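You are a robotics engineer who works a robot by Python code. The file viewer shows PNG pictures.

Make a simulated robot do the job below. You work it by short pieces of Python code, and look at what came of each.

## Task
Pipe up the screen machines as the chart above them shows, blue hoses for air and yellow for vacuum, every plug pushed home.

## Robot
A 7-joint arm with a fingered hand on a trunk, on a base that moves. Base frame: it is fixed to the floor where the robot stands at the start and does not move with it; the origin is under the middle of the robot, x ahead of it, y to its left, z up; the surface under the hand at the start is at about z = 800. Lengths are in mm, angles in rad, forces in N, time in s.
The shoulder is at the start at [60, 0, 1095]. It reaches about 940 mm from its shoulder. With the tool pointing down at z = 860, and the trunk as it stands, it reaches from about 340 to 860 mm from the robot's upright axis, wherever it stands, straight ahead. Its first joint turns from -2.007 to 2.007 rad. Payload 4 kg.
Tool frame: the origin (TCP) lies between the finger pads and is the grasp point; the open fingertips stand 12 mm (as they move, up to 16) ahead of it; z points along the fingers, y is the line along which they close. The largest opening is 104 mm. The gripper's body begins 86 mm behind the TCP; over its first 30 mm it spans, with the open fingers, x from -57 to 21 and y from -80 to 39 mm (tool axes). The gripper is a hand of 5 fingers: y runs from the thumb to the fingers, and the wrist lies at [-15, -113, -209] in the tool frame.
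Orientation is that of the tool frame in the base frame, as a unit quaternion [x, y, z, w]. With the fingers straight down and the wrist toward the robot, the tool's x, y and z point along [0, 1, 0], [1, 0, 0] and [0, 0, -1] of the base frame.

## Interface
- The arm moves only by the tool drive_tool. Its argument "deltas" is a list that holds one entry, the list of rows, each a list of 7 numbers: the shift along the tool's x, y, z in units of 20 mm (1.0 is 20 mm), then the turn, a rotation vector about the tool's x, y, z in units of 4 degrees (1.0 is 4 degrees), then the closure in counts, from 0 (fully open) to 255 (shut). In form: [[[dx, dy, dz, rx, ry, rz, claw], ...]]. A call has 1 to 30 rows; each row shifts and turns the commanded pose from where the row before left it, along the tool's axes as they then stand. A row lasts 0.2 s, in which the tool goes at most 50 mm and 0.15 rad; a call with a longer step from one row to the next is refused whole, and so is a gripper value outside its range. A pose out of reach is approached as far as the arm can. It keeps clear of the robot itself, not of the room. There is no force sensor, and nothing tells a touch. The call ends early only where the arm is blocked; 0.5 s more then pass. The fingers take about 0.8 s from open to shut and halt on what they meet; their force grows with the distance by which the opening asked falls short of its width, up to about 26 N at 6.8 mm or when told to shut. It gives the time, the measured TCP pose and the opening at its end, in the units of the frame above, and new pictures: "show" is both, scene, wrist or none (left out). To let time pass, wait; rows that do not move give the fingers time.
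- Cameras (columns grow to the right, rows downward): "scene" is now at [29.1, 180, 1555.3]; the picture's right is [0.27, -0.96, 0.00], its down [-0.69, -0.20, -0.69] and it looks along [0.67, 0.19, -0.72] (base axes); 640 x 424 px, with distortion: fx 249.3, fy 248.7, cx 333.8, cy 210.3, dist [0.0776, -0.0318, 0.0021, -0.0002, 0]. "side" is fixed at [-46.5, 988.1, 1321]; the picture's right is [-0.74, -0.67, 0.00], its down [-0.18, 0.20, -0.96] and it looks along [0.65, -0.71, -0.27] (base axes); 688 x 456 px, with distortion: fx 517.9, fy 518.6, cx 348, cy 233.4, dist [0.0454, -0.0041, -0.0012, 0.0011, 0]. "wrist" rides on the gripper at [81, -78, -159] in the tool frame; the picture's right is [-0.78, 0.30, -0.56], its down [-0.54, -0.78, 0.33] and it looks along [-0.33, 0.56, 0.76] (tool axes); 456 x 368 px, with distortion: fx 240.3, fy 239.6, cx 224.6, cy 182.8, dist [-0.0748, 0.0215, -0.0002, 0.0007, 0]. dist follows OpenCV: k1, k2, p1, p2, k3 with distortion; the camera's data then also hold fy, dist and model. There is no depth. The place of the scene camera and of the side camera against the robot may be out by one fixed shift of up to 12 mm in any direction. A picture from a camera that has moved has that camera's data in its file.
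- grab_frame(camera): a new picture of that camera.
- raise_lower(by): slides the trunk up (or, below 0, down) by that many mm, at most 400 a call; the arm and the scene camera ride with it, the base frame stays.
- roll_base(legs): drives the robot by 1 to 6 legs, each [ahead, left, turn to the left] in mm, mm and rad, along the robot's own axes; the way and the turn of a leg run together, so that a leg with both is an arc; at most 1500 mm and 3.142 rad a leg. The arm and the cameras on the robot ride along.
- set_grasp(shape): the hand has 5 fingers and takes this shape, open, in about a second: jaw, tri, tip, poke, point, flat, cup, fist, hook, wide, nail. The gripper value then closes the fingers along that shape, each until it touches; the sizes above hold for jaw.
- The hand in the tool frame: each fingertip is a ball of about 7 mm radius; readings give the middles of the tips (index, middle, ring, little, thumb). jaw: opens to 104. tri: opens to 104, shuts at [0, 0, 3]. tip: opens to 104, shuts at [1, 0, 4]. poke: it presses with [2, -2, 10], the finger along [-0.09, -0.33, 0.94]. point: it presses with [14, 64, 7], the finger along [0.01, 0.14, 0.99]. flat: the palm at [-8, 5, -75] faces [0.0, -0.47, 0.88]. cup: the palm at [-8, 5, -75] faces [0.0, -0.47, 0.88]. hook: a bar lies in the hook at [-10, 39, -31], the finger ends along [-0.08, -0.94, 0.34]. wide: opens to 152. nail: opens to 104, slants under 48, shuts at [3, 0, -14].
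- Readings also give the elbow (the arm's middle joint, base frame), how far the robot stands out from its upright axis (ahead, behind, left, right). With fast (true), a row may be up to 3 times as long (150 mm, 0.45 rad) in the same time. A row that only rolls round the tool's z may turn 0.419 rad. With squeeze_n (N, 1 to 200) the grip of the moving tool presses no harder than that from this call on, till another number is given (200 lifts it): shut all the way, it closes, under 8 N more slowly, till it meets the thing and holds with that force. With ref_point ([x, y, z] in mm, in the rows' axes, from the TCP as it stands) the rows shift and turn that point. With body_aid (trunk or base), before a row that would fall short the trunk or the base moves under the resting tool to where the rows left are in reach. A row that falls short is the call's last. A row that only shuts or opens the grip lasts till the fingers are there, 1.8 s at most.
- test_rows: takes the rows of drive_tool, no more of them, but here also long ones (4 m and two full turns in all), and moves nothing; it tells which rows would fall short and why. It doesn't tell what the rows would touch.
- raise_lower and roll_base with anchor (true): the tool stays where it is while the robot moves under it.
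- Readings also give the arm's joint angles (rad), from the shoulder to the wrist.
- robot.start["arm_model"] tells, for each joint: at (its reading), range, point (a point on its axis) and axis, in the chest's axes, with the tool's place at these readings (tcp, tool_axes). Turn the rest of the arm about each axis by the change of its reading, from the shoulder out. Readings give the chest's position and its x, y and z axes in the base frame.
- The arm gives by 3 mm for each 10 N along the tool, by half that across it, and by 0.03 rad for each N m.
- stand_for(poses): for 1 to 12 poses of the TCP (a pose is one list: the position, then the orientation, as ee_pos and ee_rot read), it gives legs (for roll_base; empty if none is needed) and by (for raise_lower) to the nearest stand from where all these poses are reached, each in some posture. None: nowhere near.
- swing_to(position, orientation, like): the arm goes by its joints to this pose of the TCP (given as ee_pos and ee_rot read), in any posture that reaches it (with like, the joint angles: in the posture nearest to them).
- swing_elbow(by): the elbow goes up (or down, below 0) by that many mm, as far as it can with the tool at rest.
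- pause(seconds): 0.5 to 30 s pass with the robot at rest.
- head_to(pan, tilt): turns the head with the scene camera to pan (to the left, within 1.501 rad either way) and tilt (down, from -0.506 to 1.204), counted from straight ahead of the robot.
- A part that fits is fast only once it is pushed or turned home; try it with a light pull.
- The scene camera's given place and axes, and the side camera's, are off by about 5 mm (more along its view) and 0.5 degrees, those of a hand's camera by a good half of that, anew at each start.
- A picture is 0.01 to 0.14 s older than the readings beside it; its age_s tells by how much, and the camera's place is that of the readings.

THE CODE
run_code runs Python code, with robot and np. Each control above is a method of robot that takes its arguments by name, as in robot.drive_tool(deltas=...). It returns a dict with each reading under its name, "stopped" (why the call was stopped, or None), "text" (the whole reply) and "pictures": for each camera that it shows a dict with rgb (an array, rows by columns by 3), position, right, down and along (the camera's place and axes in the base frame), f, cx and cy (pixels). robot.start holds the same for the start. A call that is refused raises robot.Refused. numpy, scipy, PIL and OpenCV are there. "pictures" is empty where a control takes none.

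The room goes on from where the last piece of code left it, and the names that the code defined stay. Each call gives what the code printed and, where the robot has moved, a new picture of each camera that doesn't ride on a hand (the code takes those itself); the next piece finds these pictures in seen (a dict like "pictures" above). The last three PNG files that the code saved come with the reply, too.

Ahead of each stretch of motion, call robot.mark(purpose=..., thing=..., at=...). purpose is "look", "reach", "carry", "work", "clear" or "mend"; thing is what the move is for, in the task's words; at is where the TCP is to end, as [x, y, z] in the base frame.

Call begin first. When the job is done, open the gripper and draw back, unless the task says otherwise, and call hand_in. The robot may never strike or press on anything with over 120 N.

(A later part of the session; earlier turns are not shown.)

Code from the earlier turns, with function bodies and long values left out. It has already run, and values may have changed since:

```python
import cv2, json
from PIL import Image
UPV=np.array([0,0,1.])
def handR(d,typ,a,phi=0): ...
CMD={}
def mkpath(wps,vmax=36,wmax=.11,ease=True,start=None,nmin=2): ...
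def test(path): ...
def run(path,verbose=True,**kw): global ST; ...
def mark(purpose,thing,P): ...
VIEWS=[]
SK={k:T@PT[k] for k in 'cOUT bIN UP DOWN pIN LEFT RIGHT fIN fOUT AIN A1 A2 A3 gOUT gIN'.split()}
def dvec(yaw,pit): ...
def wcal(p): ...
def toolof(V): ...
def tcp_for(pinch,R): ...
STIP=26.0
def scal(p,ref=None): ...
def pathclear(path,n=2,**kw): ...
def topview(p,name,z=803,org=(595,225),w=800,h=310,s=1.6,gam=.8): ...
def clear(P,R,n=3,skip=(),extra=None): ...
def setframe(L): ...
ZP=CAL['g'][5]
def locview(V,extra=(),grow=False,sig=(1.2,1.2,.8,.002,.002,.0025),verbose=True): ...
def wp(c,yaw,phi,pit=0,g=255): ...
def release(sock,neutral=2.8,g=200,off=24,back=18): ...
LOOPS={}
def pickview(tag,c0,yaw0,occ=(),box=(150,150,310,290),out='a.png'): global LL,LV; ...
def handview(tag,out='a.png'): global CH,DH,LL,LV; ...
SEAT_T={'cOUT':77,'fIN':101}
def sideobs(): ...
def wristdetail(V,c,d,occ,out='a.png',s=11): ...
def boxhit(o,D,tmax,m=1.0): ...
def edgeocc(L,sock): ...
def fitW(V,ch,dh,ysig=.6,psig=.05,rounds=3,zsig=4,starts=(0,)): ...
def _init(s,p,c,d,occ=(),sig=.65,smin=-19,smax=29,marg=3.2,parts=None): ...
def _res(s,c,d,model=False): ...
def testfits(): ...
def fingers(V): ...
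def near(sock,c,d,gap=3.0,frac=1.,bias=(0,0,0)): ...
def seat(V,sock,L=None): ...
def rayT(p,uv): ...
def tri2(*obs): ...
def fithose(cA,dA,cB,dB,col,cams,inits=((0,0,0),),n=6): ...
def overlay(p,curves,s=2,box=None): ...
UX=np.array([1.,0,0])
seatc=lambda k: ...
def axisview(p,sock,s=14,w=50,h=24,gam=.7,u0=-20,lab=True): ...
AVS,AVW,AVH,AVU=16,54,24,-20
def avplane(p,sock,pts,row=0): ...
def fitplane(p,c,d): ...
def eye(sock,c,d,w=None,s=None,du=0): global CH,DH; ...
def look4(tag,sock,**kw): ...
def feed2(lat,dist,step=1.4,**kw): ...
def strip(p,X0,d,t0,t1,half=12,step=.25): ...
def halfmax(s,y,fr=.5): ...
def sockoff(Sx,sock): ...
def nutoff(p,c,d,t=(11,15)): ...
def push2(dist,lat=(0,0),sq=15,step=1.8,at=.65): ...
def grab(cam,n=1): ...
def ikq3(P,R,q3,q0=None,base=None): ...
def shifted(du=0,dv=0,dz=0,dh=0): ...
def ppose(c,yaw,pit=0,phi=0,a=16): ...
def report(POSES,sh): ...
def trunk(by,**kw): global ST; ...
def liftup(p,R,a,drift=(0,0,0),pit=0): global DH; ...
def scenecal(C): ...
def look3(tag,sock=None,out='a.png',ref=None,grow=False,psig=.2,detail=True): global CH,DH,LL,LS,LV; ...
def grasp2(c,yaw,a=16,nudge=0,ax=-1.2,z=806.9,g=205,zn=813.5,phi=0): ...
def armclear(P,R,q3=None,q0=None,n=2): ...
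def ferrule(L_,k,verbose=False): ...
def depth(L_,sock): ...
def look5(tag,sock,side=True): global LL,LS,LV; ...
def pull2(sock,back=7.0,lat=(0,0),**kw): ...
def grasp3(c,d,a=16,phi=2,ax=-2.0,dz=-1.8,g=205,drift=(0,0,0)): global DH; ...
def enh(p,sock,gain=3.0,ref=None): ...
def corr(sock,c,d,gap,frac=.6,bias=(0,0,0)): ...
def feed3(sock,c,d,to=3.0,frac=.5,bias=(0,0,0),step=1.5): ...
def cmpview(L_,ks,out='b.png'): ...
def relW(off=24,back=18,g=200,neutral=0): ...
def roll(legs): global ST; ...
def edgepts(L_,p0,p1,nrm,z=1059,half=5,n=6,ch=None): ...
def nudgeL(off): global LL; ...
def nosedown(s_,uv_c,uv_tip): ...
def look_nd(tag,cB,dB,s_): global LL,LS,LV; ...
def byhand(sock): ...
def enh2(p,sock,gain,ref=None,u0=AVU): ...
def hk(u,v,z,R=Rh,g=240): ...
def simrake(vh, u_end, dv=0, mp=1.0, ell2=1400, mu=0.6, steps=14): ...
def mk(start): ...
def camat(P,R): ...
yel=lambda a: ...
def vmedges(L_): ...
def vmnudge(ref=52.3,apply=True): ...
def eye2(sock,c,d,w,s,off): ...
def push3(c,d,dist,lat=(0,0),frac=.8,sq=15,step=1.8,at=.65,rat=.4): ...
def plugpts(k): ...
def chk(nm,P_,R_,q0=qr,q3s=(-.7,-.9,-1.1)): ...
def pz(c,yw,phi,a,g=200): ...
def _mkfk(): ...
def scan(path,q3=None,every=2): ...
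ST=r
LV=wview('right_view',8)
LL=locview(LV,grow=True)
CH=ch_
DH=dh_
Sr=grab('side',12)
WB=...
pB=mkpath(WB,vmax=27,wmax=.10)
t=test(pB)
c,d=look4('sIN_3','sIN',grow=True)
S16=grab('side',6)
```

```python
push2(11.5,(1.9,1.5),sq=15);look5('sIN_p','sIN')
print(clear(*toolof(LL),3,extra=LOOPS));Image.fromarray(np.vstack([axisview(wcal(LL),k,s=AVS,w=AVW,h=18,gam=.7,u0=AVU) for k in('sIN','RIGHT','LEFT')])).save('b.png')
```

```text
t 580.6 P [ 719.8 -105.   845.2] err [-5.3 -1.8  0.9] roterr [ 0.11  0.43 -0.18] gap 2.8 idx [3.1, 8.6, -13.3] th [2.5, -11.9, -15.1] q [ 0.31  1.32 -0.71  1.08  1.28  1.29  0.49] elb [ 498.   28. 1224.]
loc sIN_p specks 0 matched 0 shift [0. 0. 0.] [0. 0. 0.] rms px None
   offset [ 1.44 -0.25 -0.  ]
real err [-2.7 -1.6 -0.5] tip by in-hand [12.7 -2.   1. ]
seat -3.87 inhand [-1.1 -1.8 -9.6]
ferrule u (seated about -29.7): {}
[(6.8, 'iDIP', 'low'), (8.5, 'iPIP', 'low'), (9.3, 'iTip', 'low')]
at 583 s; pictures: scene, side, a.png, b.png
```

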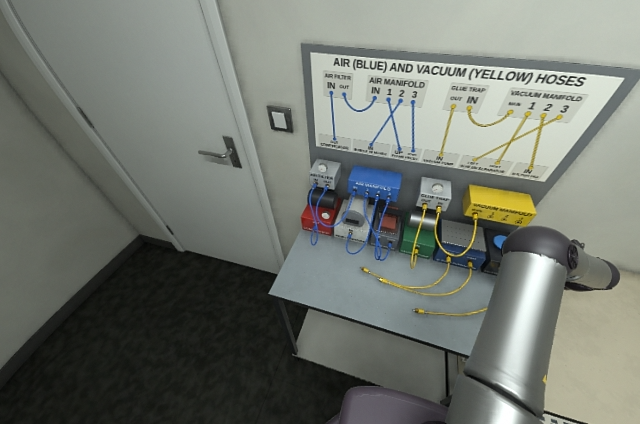

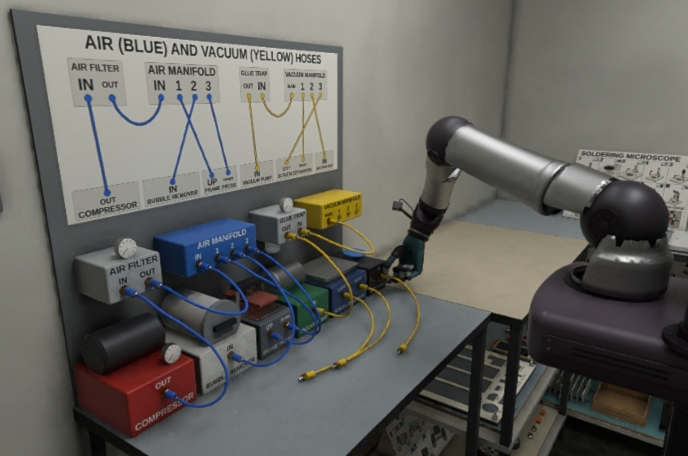

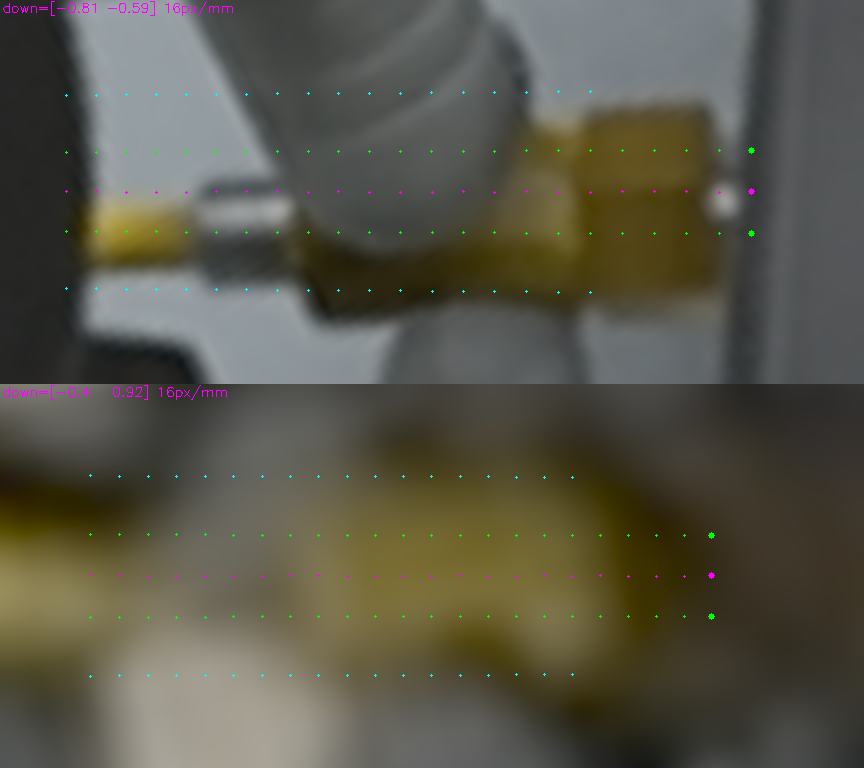

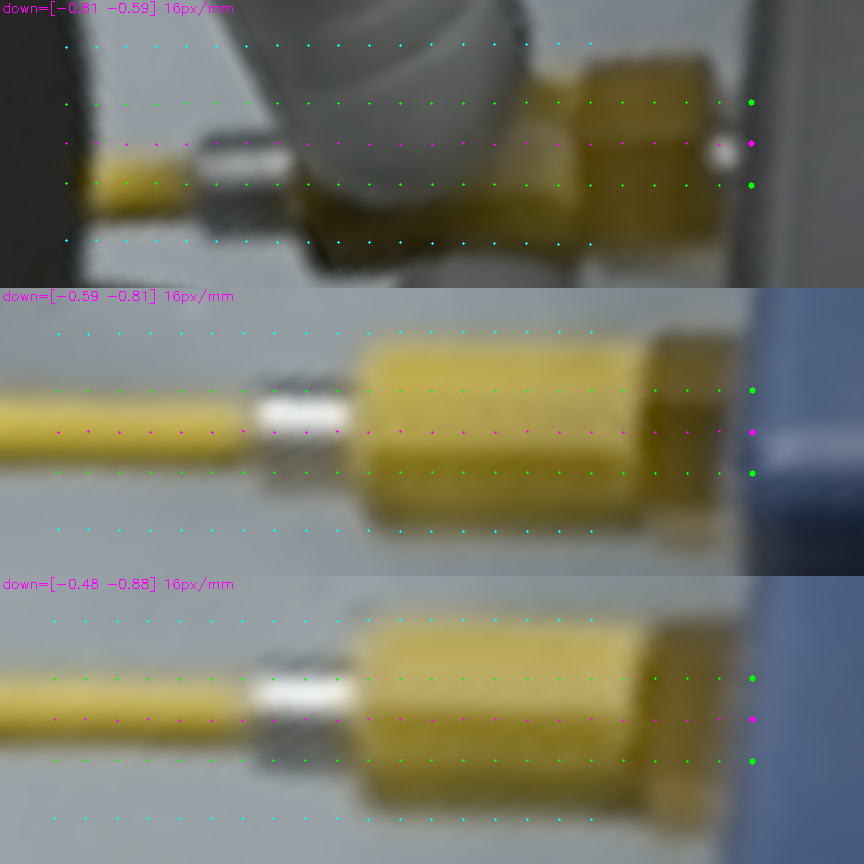

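```python
push2(5.0,(1.5,.6),sq=16,step=1.3,at=.5);look5('sIN_p2','sIN')
print(clear(*toolof(LL),3,extra=LOOPS));Image.fromarray(np.vstack([axisview(wcal(LL),k,s=AVS,w=AVW,h=18,gam=.7,u0=AVU) for k in('sIN','RIGHT','LEFT')])).save('b.png')
```

```text
t 583.9 P [ 725.4 -103.2  845.1] err [-4.7 -1.5  0.2] roterr [ 0.04  0.45 -0.45] gap 3.2 idx [2.4, 8.9, -13.5] th [2.8, -10.9, -14.8] q [ 0.31  1.32 -0.71  1.07  1.28  1.29  0.5 ] elb [ 498.   28. 1222.]
loc sIN_p2 specks 1 matched 1 shift [-0.14 -0.46 -0.39] [-0.04 -0.01  0.02] rms px 0.06
   offset [ 1.3  -0.7  -0.39]
real err [-5.3 -1.7 -0.5] tip by in-hand [15.1 -0.7  1.6]
seat -0.86 inhand [-0.4 -1.5 -9.8]
ferrule u (seated about -29.7): {}
[(4.4, 'iDIP', 'low'), (5.9, 'iPIP', 'low'), (6.9, 'iTip', 'low')]
at 584 s; pictures: scene, side, a.png, b.png
```

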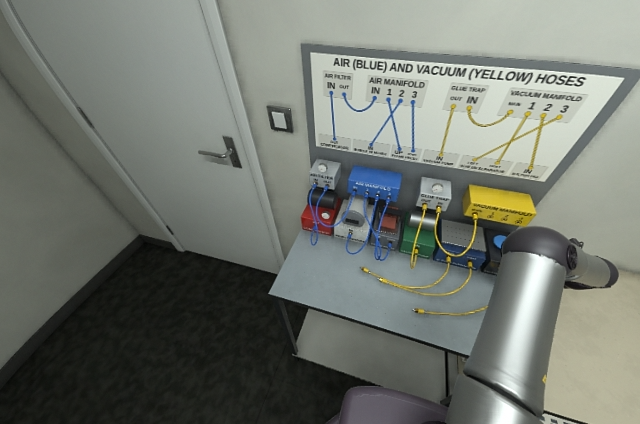

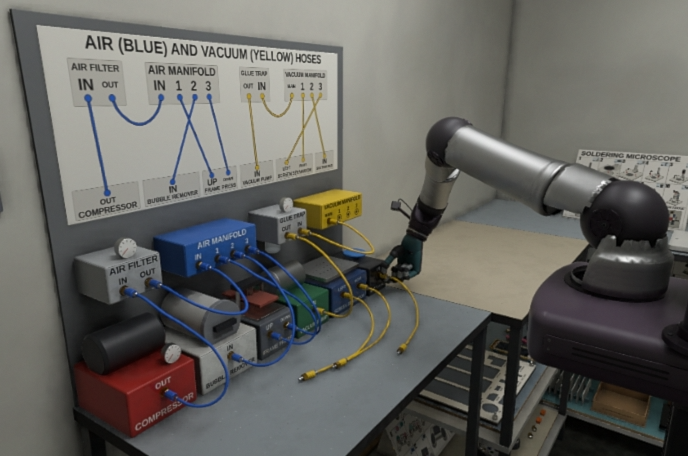

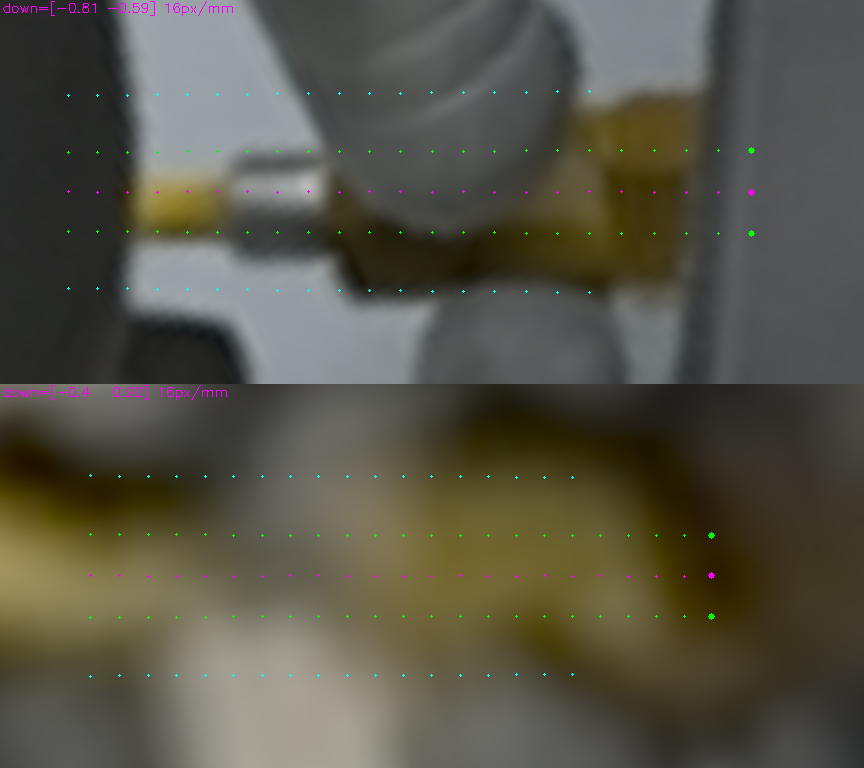

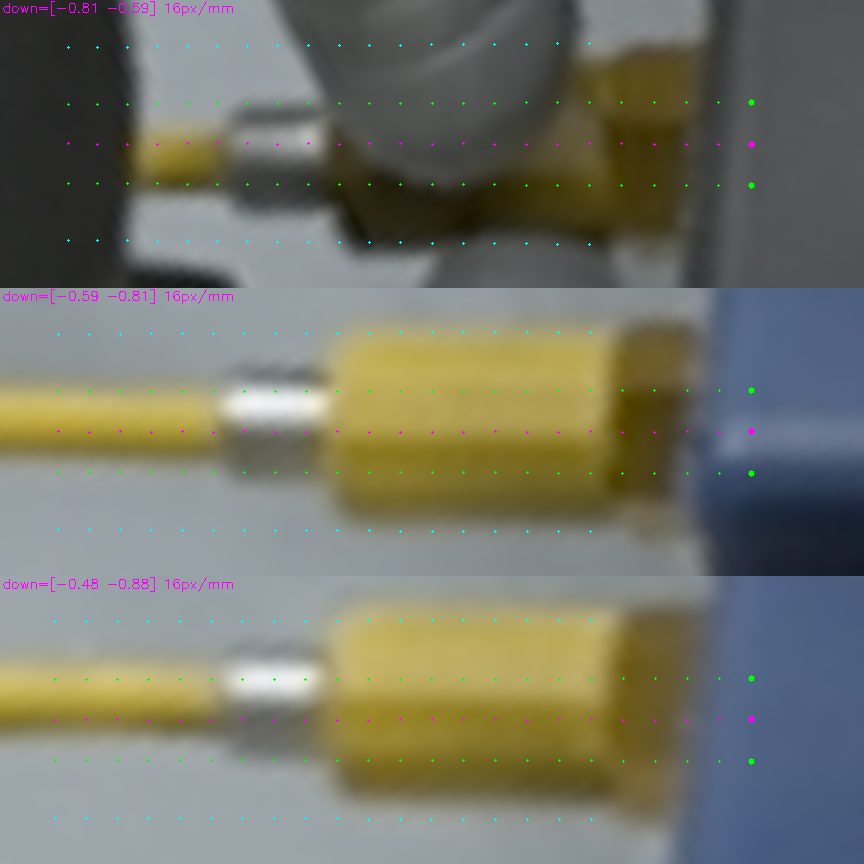

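```python
mark('work','yellow hose plug at suction pad IN: light pull check',CMD['P']-[11,0,0])
pull2('sIN',11,(-.8,-.3));Lq=locview(VIEWS[-1],verbose=False)
Image.fromarray(np.vstack([axisview(wcal(Lq),k,s=AVS,w=AVW,h=18,gam=.7,u0=AVU) for k in('sIN','RIGHT')])).save('a.png')
C=grab('scene',3);S=grab('side',3);Cc=scenecal(C);s_=scal(S)
a=topview(Cc,None,z=805,org=(575,130),w=500,h=250,s=2)
b=topview(s_,None,z=805,org=(575,130),w=500,h=250,s=2)
Image.fromarray(np.vstack([a,b])).save('b.png')
```

```text
t 584.9 P [ 722.3 -101.7  845.7] err [3.3 0.8 1.1] roterr [ 0.11  0.1  -0.1 ] gap 3.2 idx [2.4, 8.9, -13.5] th [5.6, -10.9, -14.6] q [ 0.3   1.31 -0.7   1.1   1.28  1.28  0.48] elb [ 496.   31. 1223.]
seat pulled -1.17 tool moved [-1.95  1.73  0.13] real err [ 3.8  0.8 -0.1]
ferrule u (seated about -29.7): {'sIN': -29.2}
at 585 s; pictures: scene, side, a.png, b.png
```

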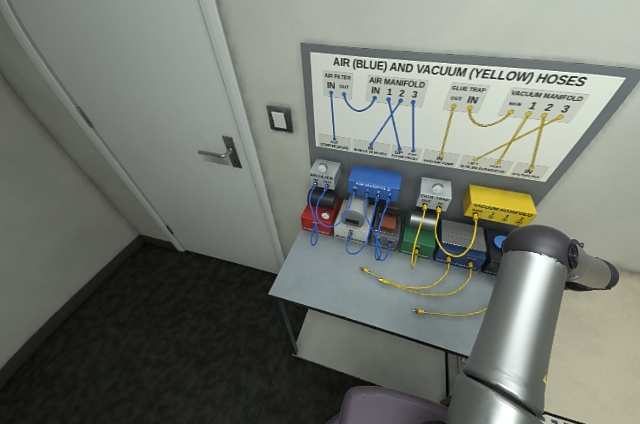

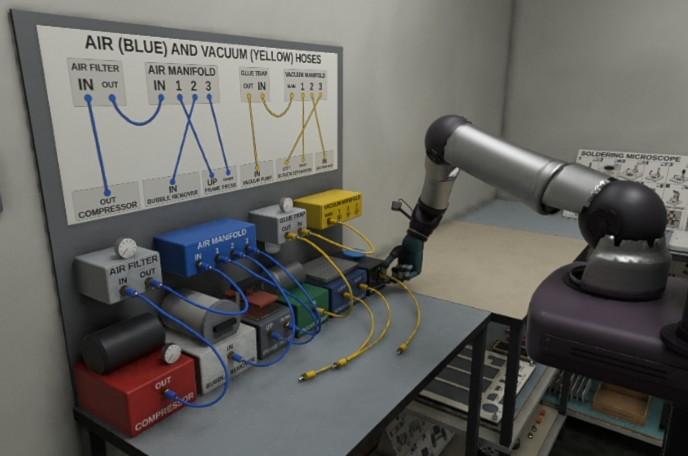

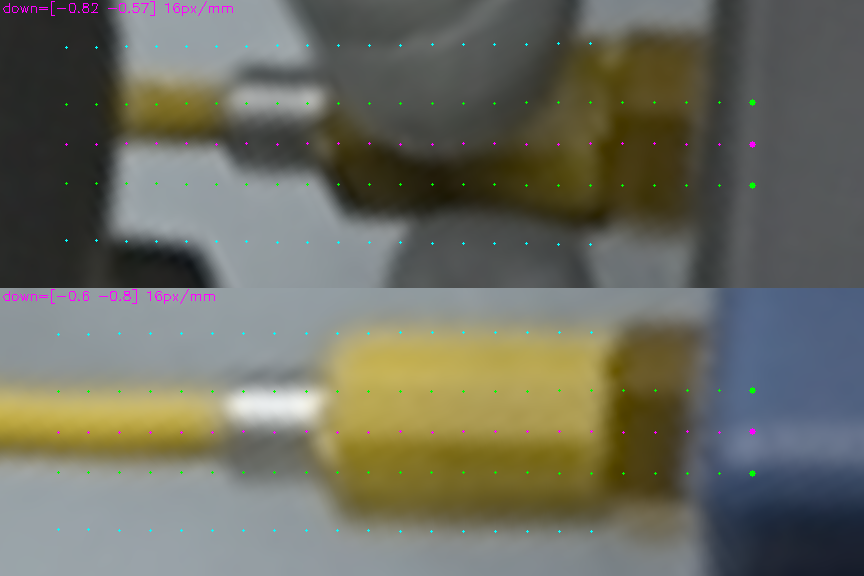

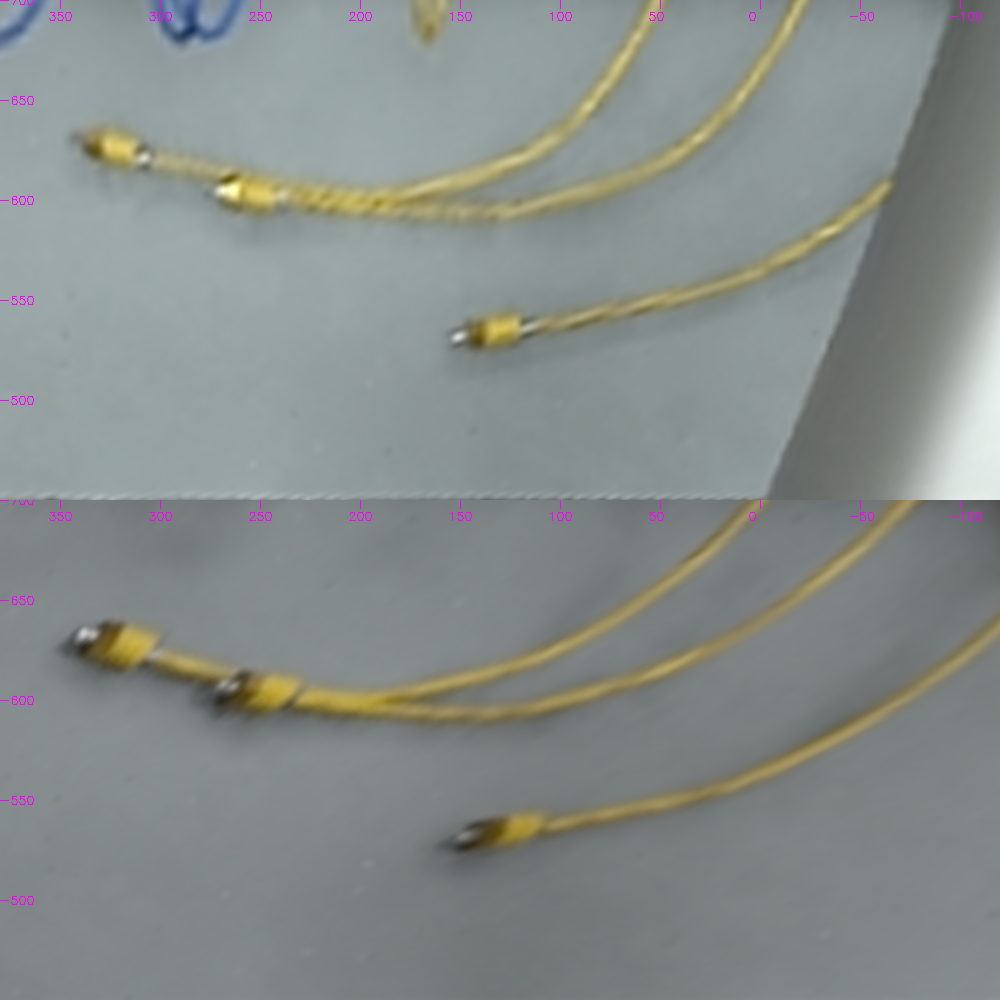

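```python
SEAT_T['sIN']=ST['time'];LOOPS['pl_sIN']=plugpts('sIN');cams_=[s_,Cc]
LOOPS['D-A3']=(fithose(seatc('DOWN'),UX,seatc('A3'),UX,'B',cams_,inits=((0,0,-20),)),2.5)
XU=fithose(seatc('UP'),UX,seatc('A1'),UX,'B',cams_,inits=((0,-25,-25),(0,-40,-35),(10,-30,-10)));LOOPS['U-A1']=(XU,2.5)
print(np.round(LOOPS['D-A3'][0][8:40:4]),np.round(XU[8:40:4]),np.round(LOOPS['U-A1b'][0]),np.round(LOOPS['b-A2'][0][8:40:4]))
cF1,yF1=np.array([625,320,ZP]),73;cF2,yF2=np.array([603,250,ZP]),84;cF3,yF3=np.array([534,128,ZP]),101
LOOPS['A']=(fithose(seatc('LEFT'),UX,cF1,dvec(np.radians(yF1),0),'y',cams_),2.5);LOOPS['B']=(fithose(seatc('RIGHT'),UX,cF2,dvec(np.radians(yF2),0),'y',cams_),2.5)
LOOPS['C']=(fithose(seatc('sIN'),UX,cF3,dvec(np.radians(yF3),0),'y',[s_]),2.5)
cur=[LOOPS[k][0] for k in('A','B','C','D-A3','U-A1','b-A2')]
Image.fromarray(np.hstack([overlay(s_,cur,3,(220,200,430,400)),overlay(Cc,cur,3,(330,150,500,350))])).save('a.png')
HI={k:v for k,v in LOOPS.items() if k not in('A','B','C')}
def idxpose(ci,yw,phi,a,g=205,yo=18):
    R_=handR(dvec(np.radians(yw),0),'A',a,phi);return (np.array(ci,float)-R_@np.array([2.8,yo,-14.5]),R_,g)
for yw_,ph,a in((84,0,16),(84,-10,16),(84,-18,16),(95,-10,16),(70,-10,16),(84,-10,26)):
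    P_,R_,_=idxpose((618,247,814),yw_,ph,a);print((yw_,ph,a),clear(P_,R_,3,extra=HI,skip=('table',)),clear(P_,R_,1))
```

```text
[[668. 262. 854.]
 [653. 269. 860.]
 [641. 275. 869.]
 [633. 279. 881.]
 [629. 282. 895.]
 [631. 285. 913.]
 [637. 289. 933.]
 [646. 296. 953.]] [[665. 296. 850.]
 [651. 287. 856.]
 [644. 281. 863.]
 [647. 284. 867.]
 [656. 292. 872.]
 [666. 298. 884.]
 [675. 304. 904.]
 [681. 311. 929.]] [[708. 303. 850.]
 [675. 300. 850.]
 [649. 294. 858.]
 [637. 287. 877.]
 [632. 285. 902.]
 [636. 300. 929.]
 [645. 325. 960.]] [[665. 399. 853.]
 [648. 390. 860.]
 [636. 380. 870.]
 [630. 370. 885.]
 [629. 360. 901.]
 [633. 352. 919.]
 [642. 346. 936.]
 [655. 342. 953.]]
(84, 0, 16) [(14.9, 'palmE', 'g-p'), (17.6, 'palm', 'g-p'), (23.5, 'iPIP', 'D-A3')] [(5.4, 'iTip', 'table')]
(84, -10, 16) [(24.4, 'iPIP', 'D-A3'), (25.0, 'palmE', 'g-p'), (30.0, 'palm', 'g-p')] [(0.1, 'thIP', 'table')]
(84, -18, 16) [(25.8, 'iPIP', 'D-A3'), (32.2, 'iPIP', 'U-A1'), (33.3, 'palmE', 'g-p')] [(-7.8, 'thIP', 'table')]
(95, -10, 16) [(13.6, 'palmE', 'g-p'), (20.4, 'palm', 'g-p'), (22.3, 'iPIP', 'D-A3')] [(0.1, 'thIP', 'table')]
(70, -10, 16) [(27.5, 'iPIP', 'D-A3'), (30.9, 'iMCP', 'D-A3'), (35.4, 'iPIP', 'U-A1')] [(0.1, 'thIP', 'table')]
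(84, -10, 26) [(26.4, 'palm', 'g-p'), (28.0, 'iPIP', 'D-A3'), (30.4, 'palmE', 'g-p')] [(-0.0, 'thIP', 'table')]
at 585 s; pictures: a.png
```

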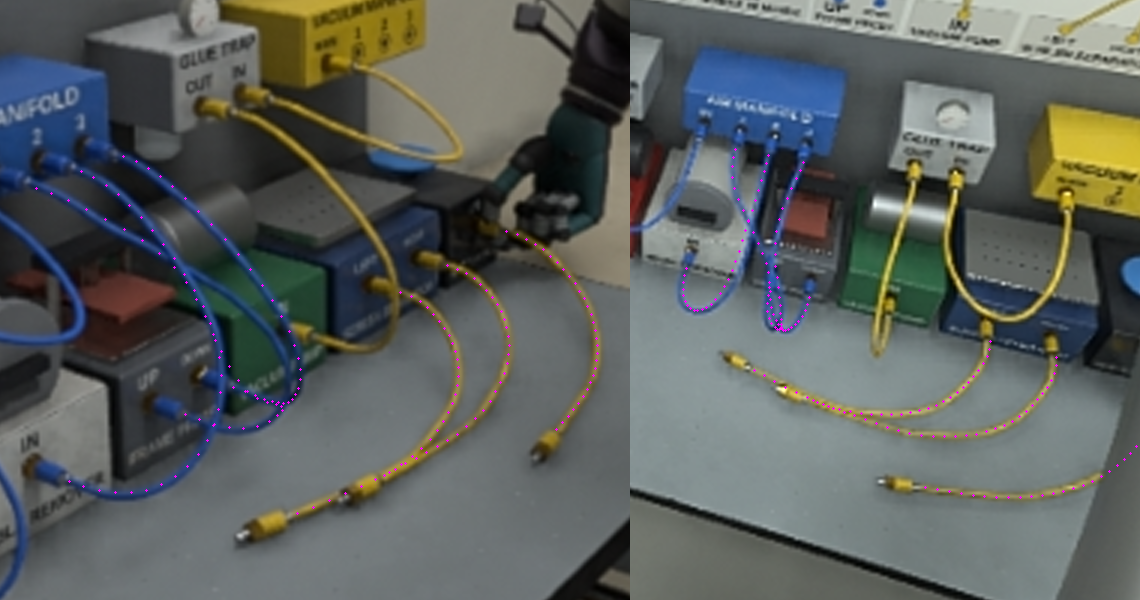

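```python
LOOPS['U-A1']=(XU[28:],2.5)
W=relW(neutral=3.4);W[1]=(W[1][0]+[0,0,10],W[1][1],200)
Hv=pz((596,248,838),yF2,-3,16,205)
wpsA=W+[pz((610,-90,905),8,50,16),pz((560,70,895),46,20,16),pz((574,220,866),78,0,16,205),Hv]
path=mkpath(wpsA,vmax=38,wmax=.125,start=(CMD['P']+[3.4,0,0],CMD['R'],200))
t=test(path);pc_=pathclear(path[2:],4,extra=LOOPS);print(len(path),pc_,t[:100]);scan(path,-.8,3)
if t.startswith('every') and pc_[0][0]>8:
    mark('clear','let go of the plug in suction pad IN',CMD['P']+[-20,-25,15])
    release('sIN',neutral=3.4)
    mark('reach','free plug of the yellow hose from screen separator RIGHT',ppose(np.r_[cF2[:2],807],yF2)[0])
    path=mkpath(wpsA,vmax=38,wmax=.125);run(path)
    c,yw=pickview('f2',cF2,yF2)
    Image.fromarray(cv2.resize(LV['rgb'],None,fx=2,fy=2,interpolation=cv2.INTER_CUBIC)).save('b.png')
```

```text
20 [(6.1, 'iPIP', 'g-p', 14), (12.8, 'palmE', 'g-p', 17), (14.0, 'rPIP', 'g-p', 15), (14.7, 'lPIP', 'g-p', 16)] every row is in reach
fingertips at the last pose, as now bent (base frame): [[569.0, 323.0, 839.0],
0 [ 720. -113.  850.] [(142.5, 'plate')] [(2.5, 'iTip', 'pl_sIN')] [ 0.29  1.34 -0.8   1.08  1.36  1.34  0.47] 0.0
3 [ 644. -103.  890.] [(194.2, 'VM')] [(41.0, 'iDIP', 'C')] [ 0.2   1.1  -0.8   1.46  1.21  1.21  0.28] 0.0
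6 [588. -44. 894.] [(202.0, 'g-M')] [(57.3, 'iDIP', 'C')] [ 0.    0.89 -0.8   1.83  1.2   0.91 -0.03] 0.0
9 [564.  22. 887.] [(169.5, 'g-M')] [(69.8, 'iDIP', 'B')] [-0.23  0.77 -0.8   2.08  1.41  0.64 -0.44] 0.0
12 [559.  94. 879.] [(156.5, 'g-M')] [(53.8, 'iMCP', 'g-M')] [-0.51  0.75 -0.8   2.24  1.89  0.49 -1.  ] 0.0
15 [566. 177. 865.] [(163.0, 'g-M')] [(19.4, 'iPIP', 'g-p')] [-0.78  0.86 -0.8   2.3   2.44  0.61 -1.53] 0.0
18 [591. 243. 831.] [(138.4, 'g-p')] [(14.7, 'lPIP', 'g-p')] [-0.96  1.1  -0.8   2.21  2.69  0.79 -1.7 ] 0.0
19 [598. 250. 823.] [(129.5, 'g-p')] [(12.8, 'palmE', 'g-p')] [-0.96  1.14 -0.8   2.18  2.71  0.81 -1.69] 0.0
at 585 s; pictures: scene, side
```

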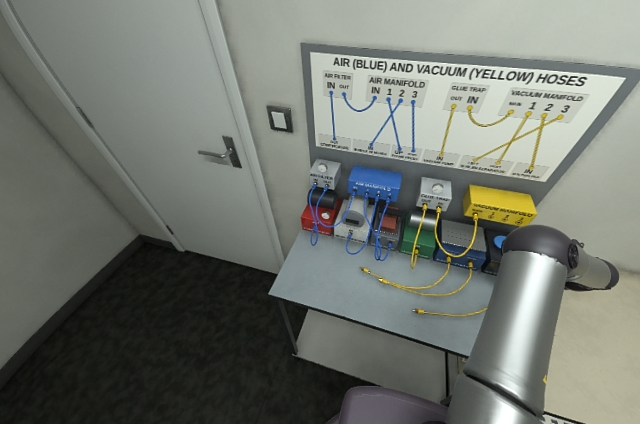

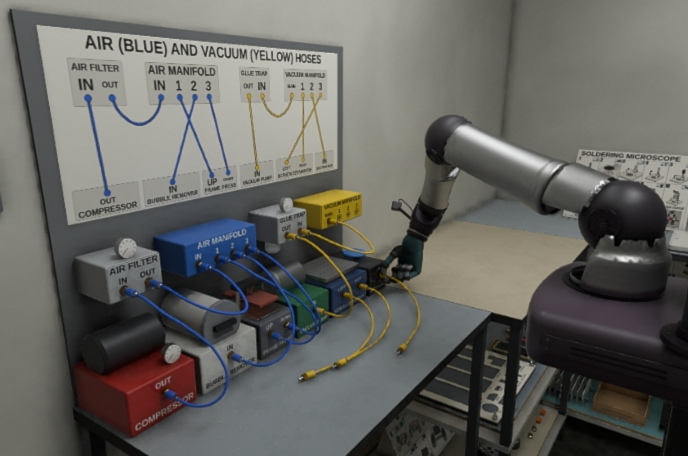

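```python
Hv=pz((593,248,836),yF2,-5,16,205)
wpsA=W+[pz((608,-90,905),8,50,16),pz((550,70,892),46,20,16),pz((560,222,860),78,-2,16,205),Hv]
path=mkpath(wpsA,vmax=38,wmax=.125,start=(CMD['P']+[3.4,0,0],CMD['R'],200))
t=test(path);pc_=pathclear(path[2:],4,extra=LOOPS);print(len(path),pc_,t[:100])
if t.startswith('every') and pc_[0][0]>8:
    mark('clear','let go of the plug in suction pad IN',CMD['P']+[-20,-25,15])
    release('sIN',neutral=3.4)
    mark('reach','free plug of the yellow hose from screen separator RIGHT',ppose(np.r_[cF2[:2],807],yF2)[0])
    path=mkpath(wpsA,vmax=38,wmax=.125);run(path)
    c,yw=pickview('f2',cF2,yF2)
    Image.fromarray(cv2.resize(LV['rgb'],None,fx=2,fy=2,interpolation=cv2.INTER_CUBIC)).save('b.png')
```

```text
20 [(18.1, 'palmE', 'g-p', 17), (21.4, 'lPIP', 'g-p', 16), (21.7, 'iPIP', 'g-p', 14), (25.5, 'iPIP', 'g-p', 13)] every row is in reach
fingertips at the last pose, as now bent (base frame): [[565.0, 323.0, 837.0],
t 591.7 P [592.9 249.9 824.2] err [-2.3  0.3  2.7] roterr [ 0.15 -0.03 -0.01] gap 21.5 idx [2.2, 18.1, -14.8] th [3.0, -18.2, -15.7] q [-0.97  1.17 -0.79  2.21  2.78  0.86 -1.74] elb [ 350.  393. 1276.]
loc f2 specks 32 matched 24 shift [-1.12 -0.74  1.68] [ 0.06 -0.02  0.01] rms px 0.16
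   offset [0.23 0.28 1.55]
plug [602.8 249.2 806.4] yaw 77.5 rms 10.8
at 592 s; pictures: scene, side, a.png, b.png
```

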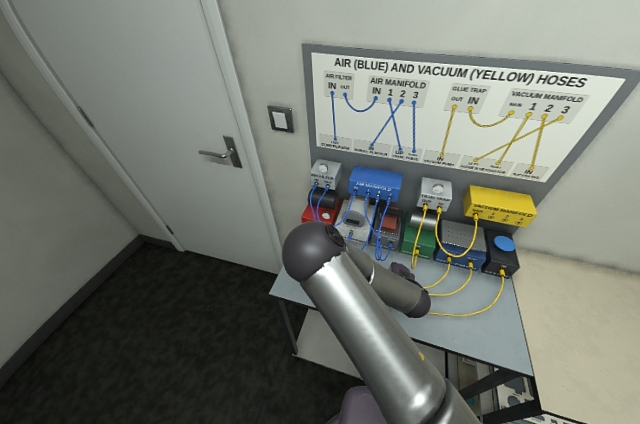

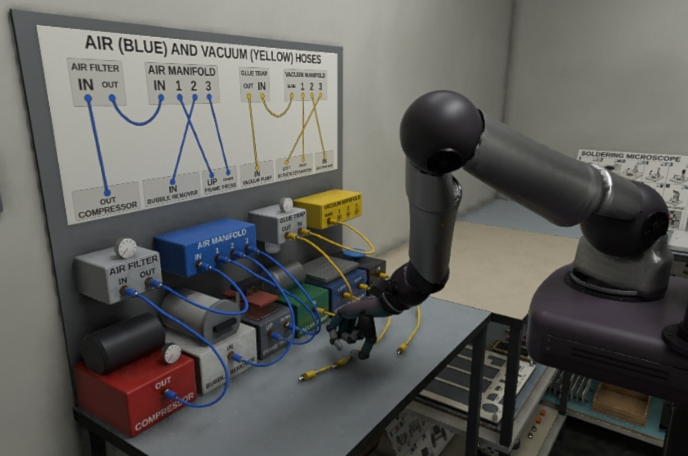

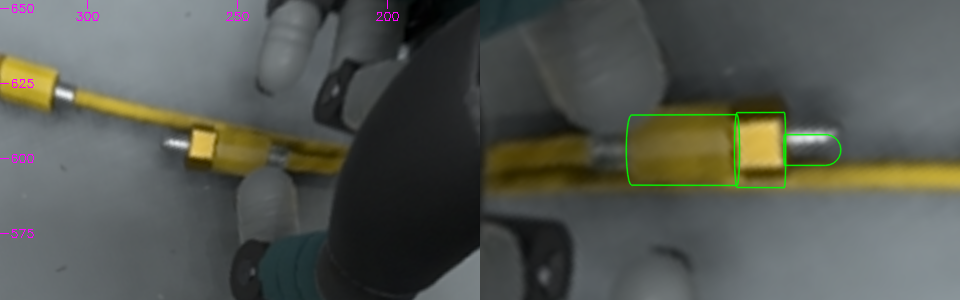

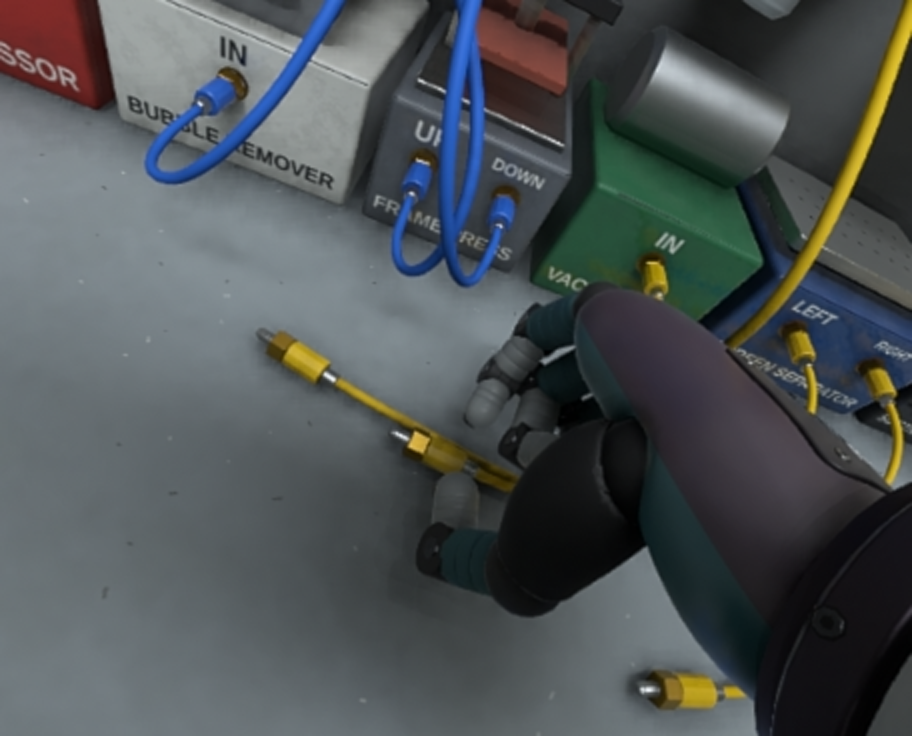

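```python
setframe(LL);c0_=np.array([601.9,249.4,ZP]);y0_=81;d0=dvec(np.radians(y0_),0);left=np.cross(UPV,d0)
def pn(n,z,ph,yw_=y0_,ax=-1.0):
    R_=handR(dvec(np.radians(yw_),0),'A',16,ph);return (tcp_for(np.r_[c0_[:2],z]+d0*ax+left*n,R_),R_,205)
path=mkpath([pn(2,823,-4.5),pn(2.5,813.6,-4.5)],vmax=9)+[pn(6,813,-4.5),pn(11,812.8,-4.5,82),pn(16,812.6,-4,83),pn(21,812,-3,84),pn(25,810.8,-1.5,85),pn(28,809.2,0,85.5)]
t=test(path);print(pathclear(path,3,extra=HI,skip=('table',)),t[:40])
if t.startswith('every'):
    run(path);c,yw=pickview('f2b',c0_+left*23,86)
```

```text
[(16.7, 'palmE', 'g-p', 2), (17.5, 'palmE', 'g-p', 1), (19.0, 'palmE', 'g-p', 3)] every row is in reach
fingertips at the 
t 594.7 P [576.4 253.  795.1] err [ 1.4 -1.5  0.6] roterr [-0.49 -0.1   0.07] gap 21.5 idx [2.2, 18.1, -14.8] th [3.0, -18.2, -15.7] q [-0.93  1.19 -0.74  2.18  2.72  0.85 -1.72] elb [ 360.  390. 1262.]
loc f2b specks 32 matched 29 shift [ 0.14  0.1  -0.25] [-0.01 -0.04 -0.  ] rms px 0.16
   offset [ 0.34 -0.62  0.21]
plug [581.5 250.9 806.4] yaw 86.1 rms 4.2
at 595 s; pictures: scene, side, a.png
```

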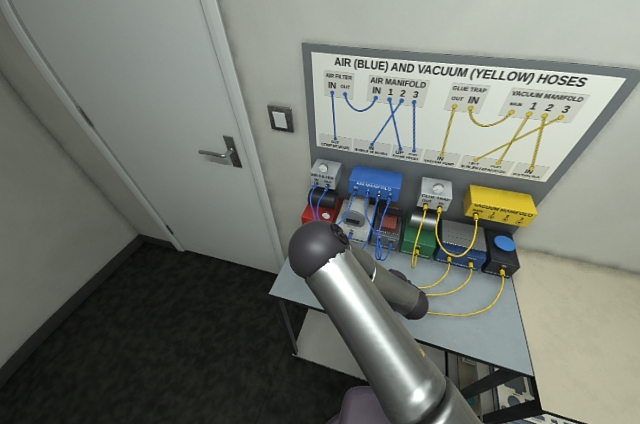

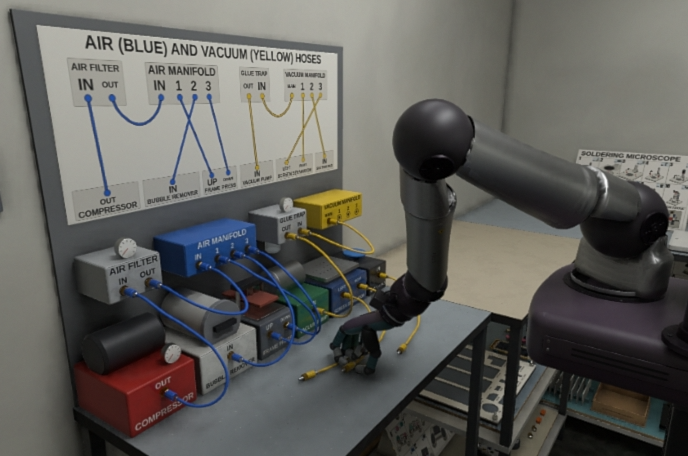

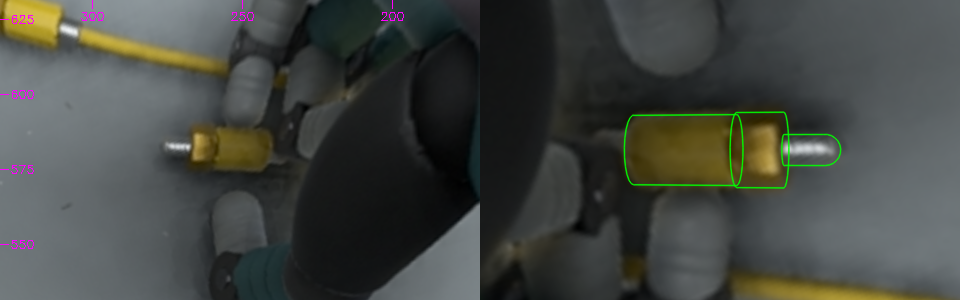

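```python
setframe(LL);d0=dvec(np.radians(yw+1),0);left=np.cross(UPV,d0);R=handR(d0,'A',16);p=tcp_for(np.r_[c[:2],806.7]+d0*-1.2+left*6.5,R);print(np.round(p-CMD['P'],1))
run([(p,R,208),(p,R,255)],squeeze_n=5)
mark('carry','yellow hose plug to vacuum manifold 1',SK['V1']-[30,-12,8])
liftup(p,R,16,drift=(-12,-3,0));c,d=handview('holdF2')
```

```text
[-0.5 -1.9 -2.9]
t 596.7 P [576.3 252.3 793.4] err [0.5 0.4 1.4] roterr [ 0.1  -0.15  0.1 ] gap 8.6 idx [2.2, 9.8, -14.3] th [3.3, -12.8, -16.2] q [-0.92  1.2  -0.74  2.17  2.7   0.88 -1.73] elb [ 365.  389. 1257.]
t 598.1 P [563.7 248.3 821.7] err [-0.1 -0.5  0.7] roterr [0.04 0.1  0.13] gap 7.4 idx [2.2, 9.8, -14.3] th [2.6, -12.9, -14.3] q [-0.94  1.11 -0.78  2.25  2.64  0.87 -1.72] elb [ 354.  383. 1288.]
inhand [  1.5  -1.4 -13.1] [ 0.962 -0.043  0.271] [4.0] mid [  2.4  -1.5 -14.3] apart 22.7
at 598 s; pictures: scene, side, a.png
```

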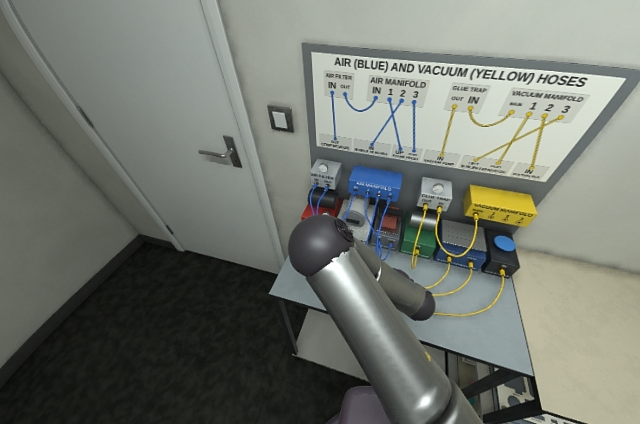

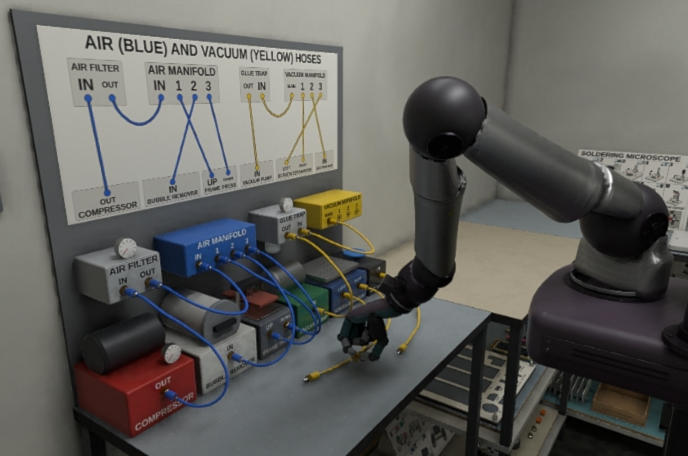

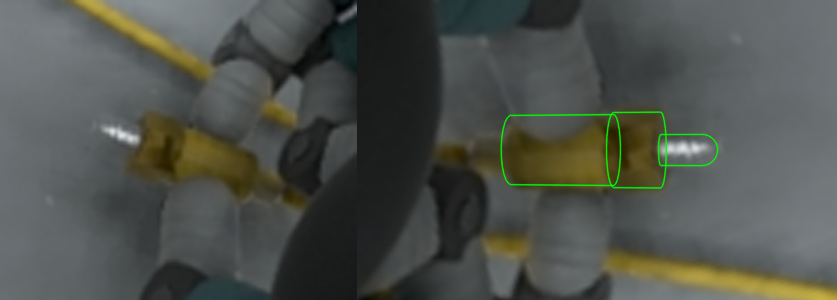

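```python
LOOPS.pop('B',None);sk=SK['V1'];Sr=grab('side',10)
W=[wp((548,215,868),84,4,4),wp((542,140,935),72,14,10),wp((566,42,1005),48,34,10),wp((640,-24,1032),18,54,4),wp((712,-22,1018),3,61,0),wp(sk-[STIP+14,0,0],0,62)]
pA=mkpath(W,vmax=30,wmax=.115);t=test(pA);pc_=pathclear(pA,4,extra=LOOPS);print(len(pA),pc_,t[:30]);scan(pA,None,4)
if t.startswith('every') and pc_[0][0]>4:
    run(pA,squeeze_n=12);c,d=look4('V1_14','V1',grow=True);off=vmnudge(apply=False);depth(LL,'V1')
    S16=grab('side',12);Image.fromarray(np.vstack([enh(S16,'V1',3.0),enh(S16,'V1',3.0,Sr)])).save('b.png')
```

```text
21 [(27.0, 'iPIP', 'g-p', 3), (27.1, 'thTip', 'pl_MAIN', 20), (27.2, 'iPIP', 'g-p', 2), (30.3, 'thTip', 'pl_MAIN', 19)] every row is in reach
fingerti
0 [560. 243. 828.] [(155.0, 'g-p')] [(33.9, 'iTip', 'table')] [-0.92  1.08 -0.78  2.26  2.6   0.86 -1.71] 0.0
4 [542. 167. 903.] [(181.7, 'g-M')] [(44.5, 'iPIP', 'g-p')] [-0.56  0.67 -0.78  2.32  2.01  0.7  -1.42] 0.0
8 [554.  76. 976.] [(223.9, 'g-M')] [(49.6, 'iPIP', 'g-M')] [-0.25  0.47 -0.78  2.11  1.11  0.76 -0.5 ] 0.0
12 [ 593.    8. 1014.] [(253.1, 'g-M')] [(80.7, 'iTip', 'g-M')] [-0.04  0.6  -0.78  1.78  0.9   1.1   0.06] 0.0
16 [ 673.  -13. 1018.] [(194.8, 'VM')] [(61.3, 'iTip', 'g-M')] [ 0.05  0.83 -0.78  1.45  0.99  1.35  0.57] 0.0
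20 [ 761.   -8. 1008.] [(131.9, 'VM')] [(27.1, 'thTip', 'pl_MAIN')] [ 0.08  1.02 -0.78  1.15  1.12  1.43  0.9 ] 0.0
t 603.6 P [ 761.7   -7.7 1007.2] err [ 0.4  0.3 -0.8] roterr [0.35 0.05 0.04] gap 5.9 idx [2.7, 9.6, -13.2] th [2.5, -11.4, -15.3] q [-0.    1.1  -0.99  1.16  1.3   1.53  0.85] elb [ 483.  133. 1296.]
loc V1_14 specks 12 matched 10 shift [-0.23 -0.14 -0.23] [ 0.   -0.02 -0.04] rms px 0.14
   offset [ 0.58  1.62 -0.19]
wrist inhand [  1.1  -0.9 -11.4] [ 0.962 -0.028  0.272] tip [-13.7   1.2  -2.9] yaw,pit [-0.4 -0.9]
both inhand [ 0.1 -0.1 -9.9] [0.946 0.    0.325] tip [-14.4   3.4  -5.7] yaw,pit [ 1.7 -3.8]
sd [0.14 0.21 0.23 0.01 0.01] [6.6, 4.2] tips apart 21.1 mid [  2.6  -0.9 -14.2]
real err [ 0.2  0.1 -1.2]
edge 52.6 nudge [-0.   -0.07 -0.12]
ferrule u (seated about -29.7): {'UP': -29.2, 'DOWN': -28.95}
at 604 s; pictures: scene, side, c.png, a.png, b.png
```

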